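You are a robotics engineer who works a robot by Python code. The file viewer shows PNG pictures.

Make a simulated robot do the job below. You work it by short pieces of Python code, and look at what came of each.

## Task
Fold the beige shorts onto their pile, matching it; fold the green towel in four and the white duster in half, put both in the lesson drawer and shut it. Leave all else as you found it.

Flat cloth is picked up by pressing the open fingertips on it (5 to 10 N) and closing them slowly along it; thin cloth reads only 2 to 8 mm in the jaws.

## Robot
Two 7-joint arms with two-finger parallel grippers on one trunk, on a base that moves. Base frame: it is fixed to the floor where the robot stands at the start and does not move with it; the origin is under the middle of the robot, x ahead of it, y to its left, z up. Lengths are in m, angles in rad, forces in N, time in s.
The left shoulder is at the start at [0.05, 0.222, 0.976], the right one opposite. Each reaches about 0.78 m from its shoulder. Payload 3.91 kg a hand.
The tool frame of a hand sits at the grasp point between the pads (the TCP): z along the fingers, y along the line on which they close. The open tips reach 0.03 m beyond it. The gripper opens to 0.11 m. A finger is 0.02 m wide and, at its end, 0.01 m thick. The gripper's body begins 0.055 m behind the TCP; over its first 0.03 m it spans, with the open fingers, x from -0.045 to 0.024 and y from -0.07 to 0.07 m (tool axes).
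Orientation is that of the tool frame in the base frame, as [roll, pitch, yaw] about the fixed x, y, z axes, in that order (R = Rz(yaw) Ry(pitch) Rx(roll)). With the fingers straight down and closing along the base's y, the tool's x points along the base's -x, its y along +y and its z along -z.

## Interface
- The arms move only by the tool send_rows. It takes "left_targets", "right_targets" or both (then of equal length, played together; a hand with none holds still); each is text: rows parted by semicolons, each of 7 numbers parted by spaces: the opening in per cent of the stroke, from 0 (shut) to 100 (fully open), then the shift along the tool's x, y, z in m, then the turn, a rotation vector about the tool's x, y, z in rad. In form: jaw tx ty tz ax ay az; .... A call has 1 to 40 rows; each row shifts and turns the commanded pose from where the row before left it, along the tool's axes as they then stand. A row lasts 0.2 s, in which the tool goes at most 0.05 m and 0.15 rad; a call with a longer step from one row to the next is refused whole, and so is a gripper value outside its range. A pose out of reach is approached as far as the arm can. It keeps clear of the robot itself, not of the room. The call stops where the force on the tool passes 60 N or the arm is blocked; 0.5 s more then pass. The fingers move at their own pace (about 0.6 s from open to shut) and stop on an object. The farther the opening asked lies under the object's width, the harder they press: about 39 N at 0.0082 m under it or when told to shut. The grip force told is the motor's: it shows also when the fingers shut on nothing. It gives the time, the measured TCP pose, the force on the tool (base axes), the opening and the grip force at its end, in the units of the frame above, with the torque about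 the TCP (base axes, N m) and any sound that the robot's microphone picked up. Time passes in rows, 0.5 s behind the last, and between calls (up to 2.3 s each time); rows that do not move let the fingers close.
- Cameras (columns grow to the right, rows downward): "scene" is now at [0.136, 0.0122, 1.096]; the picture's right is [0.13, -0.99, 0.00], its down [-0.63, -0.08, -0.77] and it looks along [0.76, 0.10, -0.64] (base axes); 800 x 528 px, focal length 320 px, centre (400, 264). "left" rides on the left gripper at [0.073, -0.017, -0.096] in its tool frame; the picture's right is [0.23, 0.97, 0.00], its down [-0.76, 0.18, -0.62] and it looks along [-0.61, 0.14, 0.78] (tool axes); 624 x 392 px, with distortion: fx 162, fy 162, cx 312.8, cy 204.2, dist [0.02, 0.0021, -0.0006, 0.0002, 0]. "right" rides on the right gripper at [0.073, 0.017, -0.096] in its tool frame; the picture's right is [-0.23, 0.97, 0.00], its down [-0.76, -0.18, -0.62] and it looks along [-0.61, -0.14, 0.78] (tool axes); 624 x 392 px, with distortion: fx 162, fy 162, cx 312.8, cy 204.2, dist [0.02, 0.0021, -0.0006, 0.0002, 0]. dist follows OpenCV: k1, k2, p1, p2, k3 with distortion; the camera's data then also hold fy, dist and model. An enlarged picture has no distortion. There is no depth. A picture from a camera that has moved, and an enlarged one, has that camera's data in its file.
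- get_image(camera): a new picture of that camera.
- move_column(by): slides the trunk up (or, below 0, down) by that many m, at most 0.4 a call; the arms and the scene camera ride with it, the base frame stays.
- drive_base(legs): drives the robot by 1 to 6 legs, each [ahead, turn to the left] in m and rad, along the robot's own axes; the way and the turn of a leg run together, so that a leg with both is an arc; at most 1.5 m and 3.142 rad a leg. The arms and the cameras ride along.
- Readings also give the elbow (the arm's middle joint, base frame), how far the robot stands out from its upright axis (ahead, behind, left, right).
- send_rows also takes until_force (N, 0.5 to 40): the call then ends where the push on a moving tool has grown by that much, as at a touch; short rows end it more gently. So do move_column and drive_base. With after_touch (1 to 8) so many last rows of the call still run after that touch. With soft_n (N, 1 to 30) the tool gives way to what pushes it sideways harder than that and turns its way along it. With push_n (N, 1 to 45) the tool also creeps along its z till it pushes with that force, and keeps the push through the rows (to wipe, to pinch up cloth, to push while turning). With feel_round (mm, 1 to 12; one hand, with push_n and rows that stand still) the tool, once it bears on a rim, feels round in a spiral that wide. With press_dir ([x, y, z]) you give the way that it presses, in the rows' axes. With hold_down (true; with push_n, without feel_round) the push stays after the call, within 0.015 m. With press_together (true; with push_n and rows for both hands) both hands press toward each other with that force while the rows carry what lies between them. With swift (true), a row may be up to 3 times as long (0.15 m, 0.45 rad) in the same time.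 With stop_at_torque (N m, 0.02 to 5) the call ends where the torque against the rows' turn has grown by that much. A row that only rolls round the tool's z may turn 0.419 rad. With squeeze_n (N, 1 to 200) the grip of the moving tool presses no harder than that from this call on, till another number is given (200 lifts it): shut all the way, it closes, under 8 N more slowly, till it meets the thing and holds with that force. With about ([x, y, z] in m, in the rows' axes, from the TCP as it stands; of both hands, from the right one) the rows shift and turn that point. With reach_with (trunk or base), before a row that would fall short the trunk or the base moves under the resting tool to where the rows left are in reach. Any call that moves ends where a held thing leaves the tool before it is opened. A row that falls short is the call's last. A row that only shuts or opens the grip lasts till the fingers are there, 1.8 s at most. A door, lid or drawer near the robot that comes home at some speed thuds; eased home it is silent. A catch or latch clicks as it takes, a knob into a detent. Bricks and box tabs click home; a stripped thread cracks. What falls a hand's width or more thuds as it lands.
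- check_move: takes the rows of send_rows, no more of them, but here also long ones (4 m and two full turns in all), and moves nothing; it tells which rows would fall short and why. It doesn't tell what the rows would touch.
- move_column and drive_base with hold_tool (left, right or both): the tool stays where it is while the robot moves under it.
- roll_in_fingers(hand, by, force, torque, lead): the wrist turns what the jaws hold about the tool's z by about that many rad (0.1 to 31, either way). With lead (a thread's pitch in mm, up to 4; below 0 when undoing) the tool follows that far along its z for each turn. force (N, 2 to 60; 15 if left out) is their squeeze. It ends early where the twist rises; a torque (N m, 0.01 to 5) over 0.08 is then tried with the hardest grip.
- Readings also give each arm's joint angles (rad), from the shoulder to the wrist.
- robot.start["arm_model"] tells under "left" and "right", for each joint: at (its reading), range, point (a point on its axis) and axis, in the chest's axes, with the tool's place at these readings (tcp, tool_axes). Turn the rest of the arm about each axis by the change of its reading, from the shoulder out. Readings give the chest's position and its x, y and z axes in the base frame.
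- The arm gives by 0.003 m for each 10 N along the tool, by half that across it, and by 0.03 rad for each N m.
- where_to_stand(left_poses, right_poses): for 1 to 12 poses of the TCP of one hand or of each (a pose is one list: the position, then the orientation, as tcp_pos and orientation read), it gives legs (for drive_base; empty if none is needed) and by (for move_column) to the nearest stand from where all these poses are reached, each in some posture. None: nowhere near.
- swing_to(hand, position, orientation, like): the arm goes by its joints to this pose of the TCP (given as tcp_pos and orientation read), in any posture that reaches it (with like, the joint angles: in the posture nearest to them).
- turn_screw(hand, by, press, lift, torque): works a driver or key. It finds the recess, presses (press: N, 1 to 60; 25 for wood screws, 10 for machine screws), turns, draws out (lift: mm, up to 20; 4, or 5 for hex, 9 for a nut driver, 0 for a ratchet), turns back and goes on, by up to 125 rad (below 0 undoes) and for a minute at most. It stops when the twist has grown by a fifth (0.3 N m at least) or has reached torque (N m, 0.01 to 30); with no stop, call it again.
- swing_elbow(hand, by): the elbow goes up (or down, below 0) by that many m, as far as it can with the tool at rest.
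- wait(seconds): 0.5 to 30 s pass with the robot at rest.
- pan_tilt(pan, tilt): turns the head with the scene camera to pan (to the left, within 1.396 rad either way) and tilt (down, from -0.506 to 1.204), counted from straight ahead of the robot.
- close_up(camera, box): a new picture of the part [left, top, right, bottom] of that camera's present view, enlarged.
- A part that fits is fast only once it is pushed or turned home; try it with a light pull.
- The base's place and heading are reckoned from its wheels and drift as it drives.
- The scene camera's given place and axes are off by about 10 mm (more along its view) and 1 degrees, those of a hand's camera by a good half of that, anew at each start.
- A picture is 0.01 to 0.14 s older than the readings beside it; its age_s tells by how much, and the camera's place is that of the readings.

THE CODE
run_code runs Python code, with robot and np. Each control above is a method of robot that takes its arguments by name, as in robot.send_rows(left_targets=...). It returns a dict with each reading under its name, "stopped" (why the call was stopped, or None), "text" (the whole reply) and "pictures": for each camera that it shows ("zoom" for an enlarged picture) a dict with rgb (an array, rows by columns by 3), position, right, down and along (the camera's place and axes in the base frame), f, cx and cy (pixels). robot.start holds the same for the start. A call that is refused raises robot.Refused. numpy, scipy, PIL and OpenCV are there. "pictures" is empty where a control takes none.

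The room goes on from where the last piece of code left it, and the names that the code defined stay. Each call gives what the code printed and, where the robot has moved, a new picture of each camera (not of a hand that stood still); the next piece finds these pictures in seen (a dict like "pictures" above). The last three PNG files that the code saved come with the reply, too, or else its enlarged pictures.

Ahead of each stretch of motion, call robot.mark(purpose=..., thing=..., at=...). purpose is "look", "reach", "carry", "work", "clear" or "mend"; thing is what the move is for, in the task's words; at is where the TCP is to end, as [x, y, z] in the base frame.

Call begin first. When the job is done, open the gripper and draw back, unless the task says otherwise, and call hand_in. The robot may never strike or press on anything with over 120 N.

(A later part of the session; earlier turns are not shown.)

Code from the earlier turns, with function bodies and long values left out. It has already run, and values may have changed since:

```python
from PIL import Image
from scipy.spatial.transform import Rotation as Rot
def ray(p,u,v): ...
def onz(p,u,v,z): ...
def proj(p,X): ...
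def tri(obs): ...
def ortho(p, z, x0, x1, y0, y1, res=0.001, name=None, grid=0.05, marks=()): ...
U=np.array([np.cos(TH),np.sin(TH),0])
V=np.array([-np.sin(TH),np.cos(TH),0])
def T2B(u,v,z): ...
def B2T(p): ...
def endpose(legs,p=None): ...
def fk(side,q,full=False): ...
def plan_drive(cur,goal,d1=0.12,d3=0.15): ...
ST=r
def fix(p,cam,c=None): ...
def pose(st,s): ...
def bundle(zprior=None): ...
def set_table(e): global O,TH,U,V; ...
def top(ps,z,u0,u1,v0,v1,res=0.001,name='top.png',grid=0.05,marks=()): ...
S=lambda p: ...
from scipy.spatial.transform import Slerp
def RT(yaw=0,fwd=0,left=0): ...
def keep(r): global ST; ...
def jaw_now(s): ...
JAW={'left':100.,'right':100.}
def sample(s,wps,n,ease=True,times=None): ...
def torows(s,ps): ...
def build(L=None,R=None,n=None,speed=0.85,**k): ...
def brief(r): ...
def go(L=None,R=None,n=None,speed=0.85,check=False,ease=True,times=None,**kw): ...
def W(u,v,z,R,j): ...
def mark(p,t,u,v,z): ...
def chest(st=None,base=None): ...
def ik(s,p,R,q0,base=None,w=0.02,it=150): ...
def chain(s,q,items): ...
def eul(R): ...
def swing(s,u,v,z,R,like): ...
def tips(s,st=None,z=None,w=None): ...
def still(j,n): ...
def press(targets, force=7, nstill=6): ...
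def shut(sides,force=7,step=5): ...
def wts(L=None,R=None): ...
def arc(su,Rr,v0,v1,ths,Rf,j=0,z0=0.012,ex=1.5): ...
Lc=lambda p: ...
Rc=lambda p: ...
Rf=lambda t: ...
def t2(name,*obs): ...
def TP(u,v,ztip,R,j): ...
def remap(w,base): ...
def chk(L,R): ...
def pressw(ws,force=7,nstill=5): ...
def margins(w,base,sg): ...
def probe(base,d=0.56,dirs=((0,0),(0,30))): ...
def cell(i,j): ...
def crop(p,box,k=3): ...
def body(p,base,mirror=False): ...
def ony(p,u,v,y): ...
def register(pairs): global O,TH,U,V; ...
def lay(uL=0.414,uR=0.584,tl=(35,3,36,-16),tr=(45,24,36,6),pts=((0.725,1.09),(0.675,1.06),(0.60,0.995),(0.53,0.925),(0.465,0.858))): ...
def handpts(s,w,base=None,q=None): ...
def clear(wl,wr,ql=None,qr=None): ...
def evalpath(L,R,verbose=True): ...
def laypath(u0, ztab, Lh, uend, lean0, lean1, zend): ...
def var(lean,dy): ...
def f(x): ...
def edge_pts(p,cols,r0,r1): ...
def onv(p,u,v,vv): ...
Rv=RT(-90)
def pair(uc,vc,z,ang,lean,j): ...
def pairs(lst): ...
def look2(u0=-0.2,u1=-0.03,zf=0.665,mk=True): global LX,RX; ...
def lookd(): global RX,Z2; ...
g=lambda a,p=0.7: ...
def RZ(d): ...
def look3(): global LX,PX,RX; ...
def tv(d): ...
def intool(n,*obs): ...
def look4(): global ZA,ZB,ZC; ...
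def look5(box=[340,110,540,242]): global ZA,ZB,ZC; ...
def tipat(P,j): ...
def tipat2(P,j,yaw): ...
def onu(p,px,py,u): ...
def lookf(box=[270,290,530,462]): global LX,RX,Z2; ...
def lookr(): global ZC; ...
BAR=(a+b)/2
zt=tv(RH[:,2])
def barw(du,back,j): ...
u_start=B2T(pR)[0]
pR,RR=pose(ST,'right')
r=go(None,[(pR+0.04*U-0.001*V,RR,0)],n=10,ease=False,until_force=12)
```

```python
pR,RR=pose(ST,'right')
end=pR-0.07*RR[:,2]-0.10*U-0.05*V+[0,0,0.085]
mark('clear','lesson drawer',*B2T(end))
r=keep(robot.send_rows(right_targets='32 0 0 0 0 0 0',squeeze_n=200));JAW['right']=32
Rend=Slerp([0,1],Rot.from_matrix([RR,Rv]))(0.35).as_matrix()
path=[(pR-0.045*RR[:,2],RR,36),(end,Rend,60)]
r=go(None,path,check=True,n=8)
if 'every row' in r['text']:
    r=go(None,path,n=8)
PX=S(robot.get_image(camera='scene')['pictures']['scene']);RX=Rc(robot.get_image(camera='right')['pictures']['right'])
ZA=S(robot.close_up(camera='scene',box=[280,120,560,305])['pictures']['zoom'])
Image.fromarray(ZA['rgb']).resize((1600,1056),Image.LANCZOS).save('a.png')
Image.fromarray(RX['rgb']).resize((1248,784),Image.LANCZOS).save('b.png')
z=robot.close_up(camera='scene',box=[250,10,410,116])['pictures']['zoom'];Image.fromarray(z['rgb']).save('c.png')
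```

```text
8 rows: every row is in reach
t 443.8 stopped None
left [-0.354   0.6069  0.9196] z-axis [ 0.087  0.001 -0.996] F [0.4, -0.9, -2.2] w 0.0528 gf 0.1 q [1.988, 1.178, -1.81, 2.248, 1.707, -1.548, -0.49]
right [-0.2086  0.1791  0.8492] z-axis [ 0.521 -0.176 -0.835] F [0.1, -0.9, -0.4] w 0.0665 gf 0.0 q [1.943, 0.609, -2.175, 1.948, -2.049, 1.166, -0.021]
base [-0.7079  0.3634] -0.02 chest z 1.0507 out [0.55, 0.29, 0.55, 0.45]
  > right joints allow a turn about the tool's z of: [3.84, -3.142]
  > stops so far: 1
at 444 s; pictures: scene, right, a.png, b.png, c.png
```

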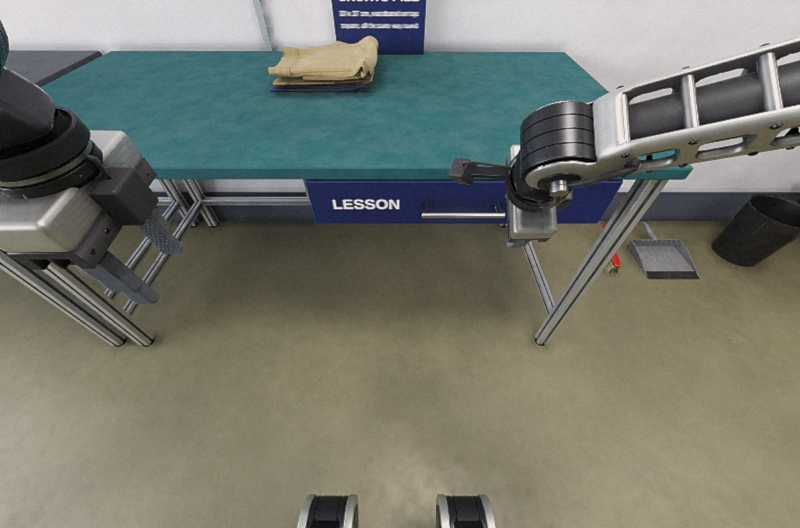

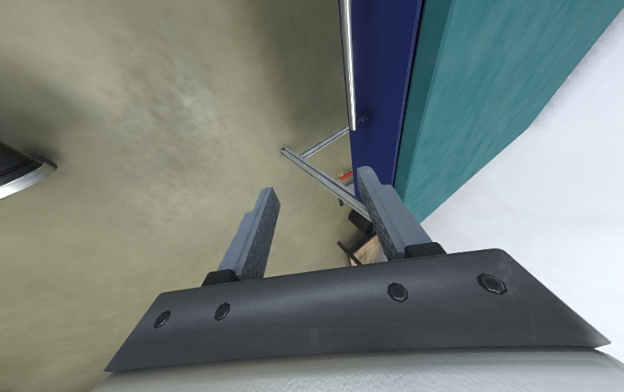

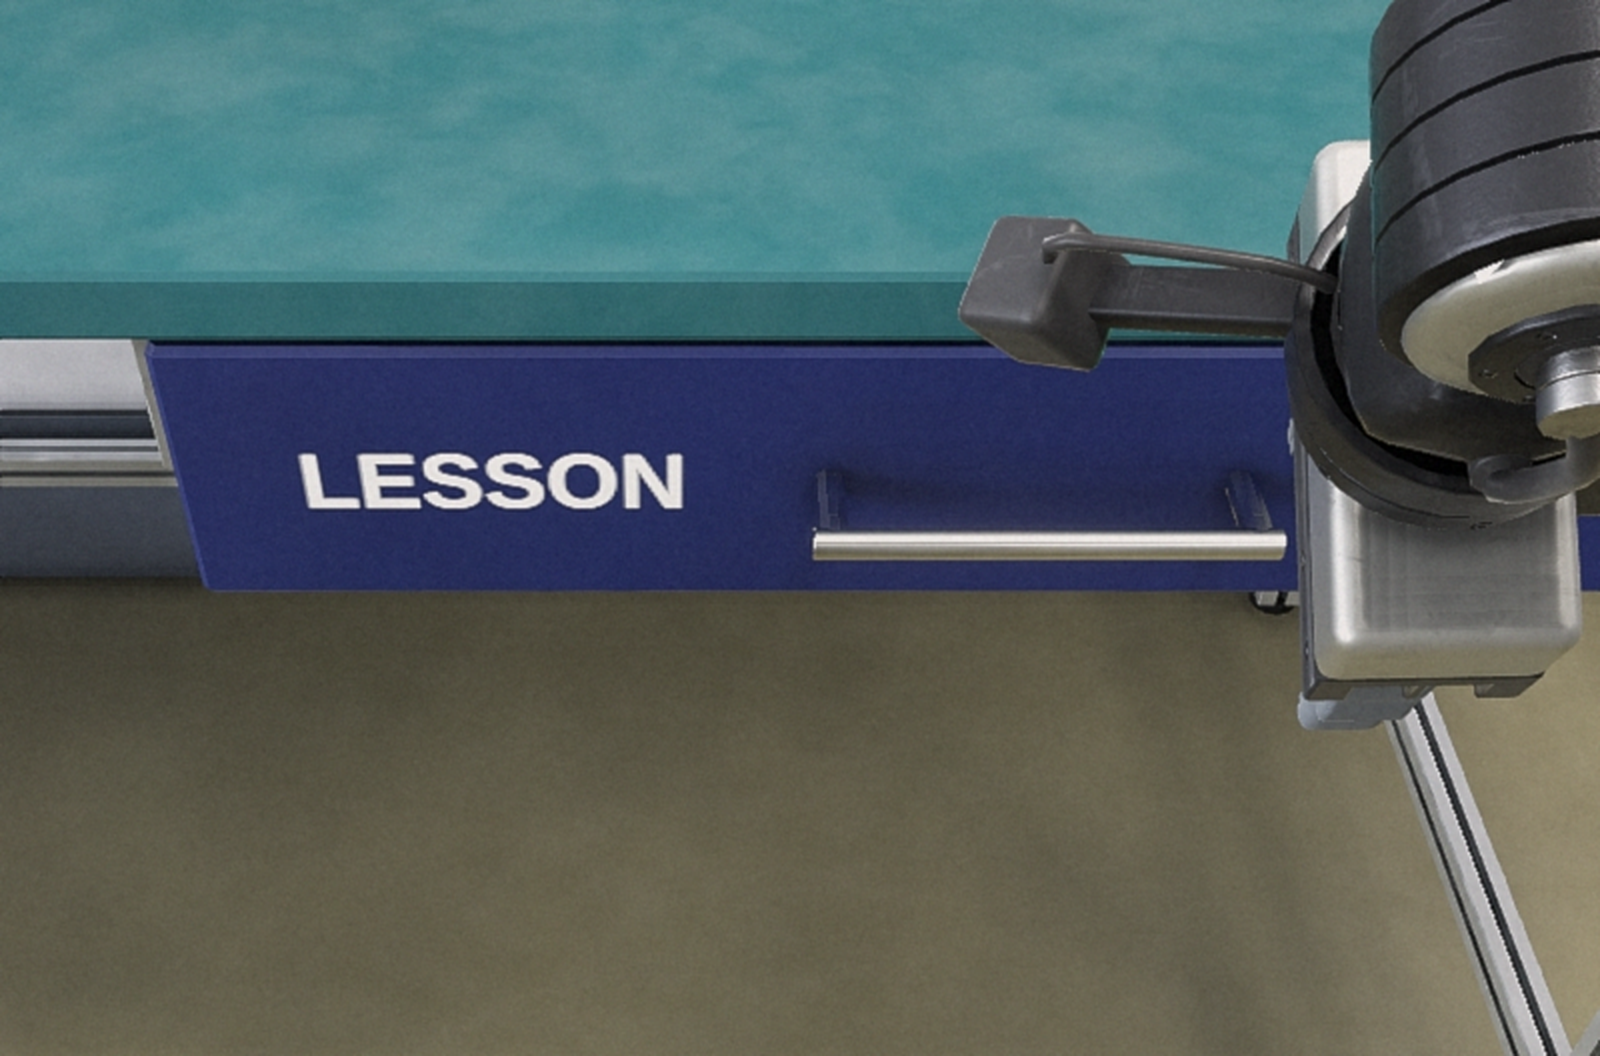

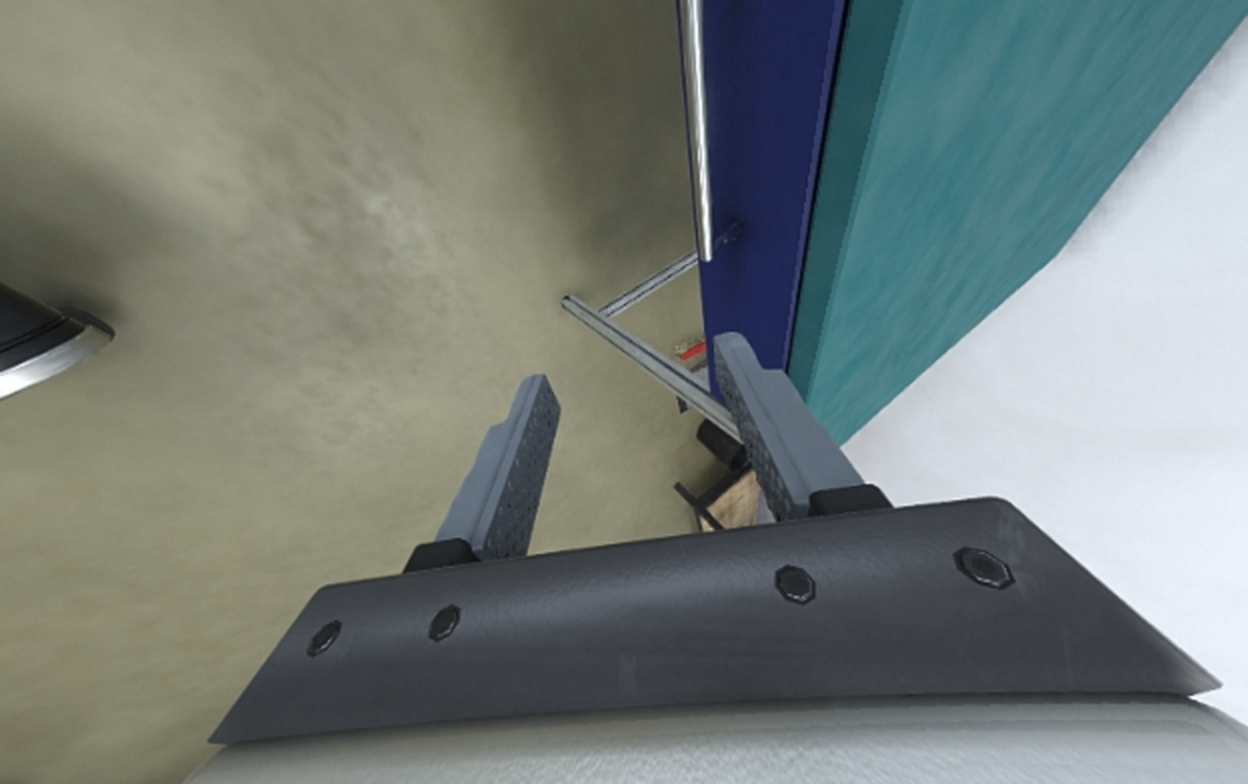

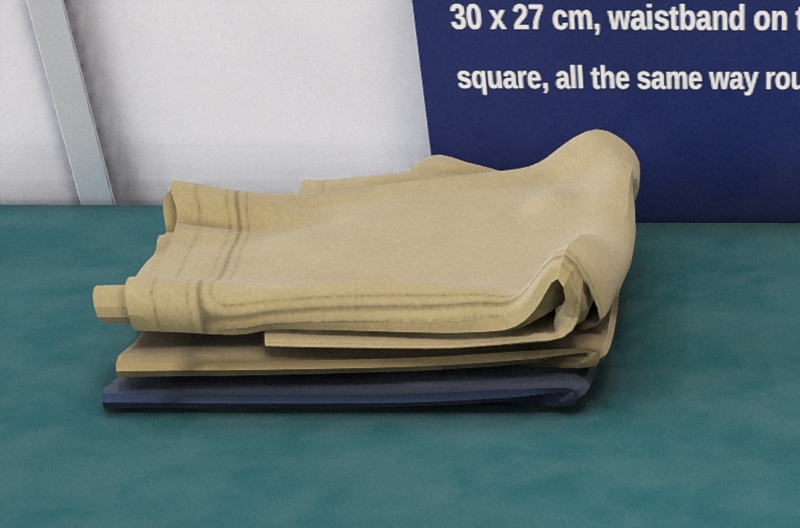

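Request:
hand_in()

```text
Handed in.
```

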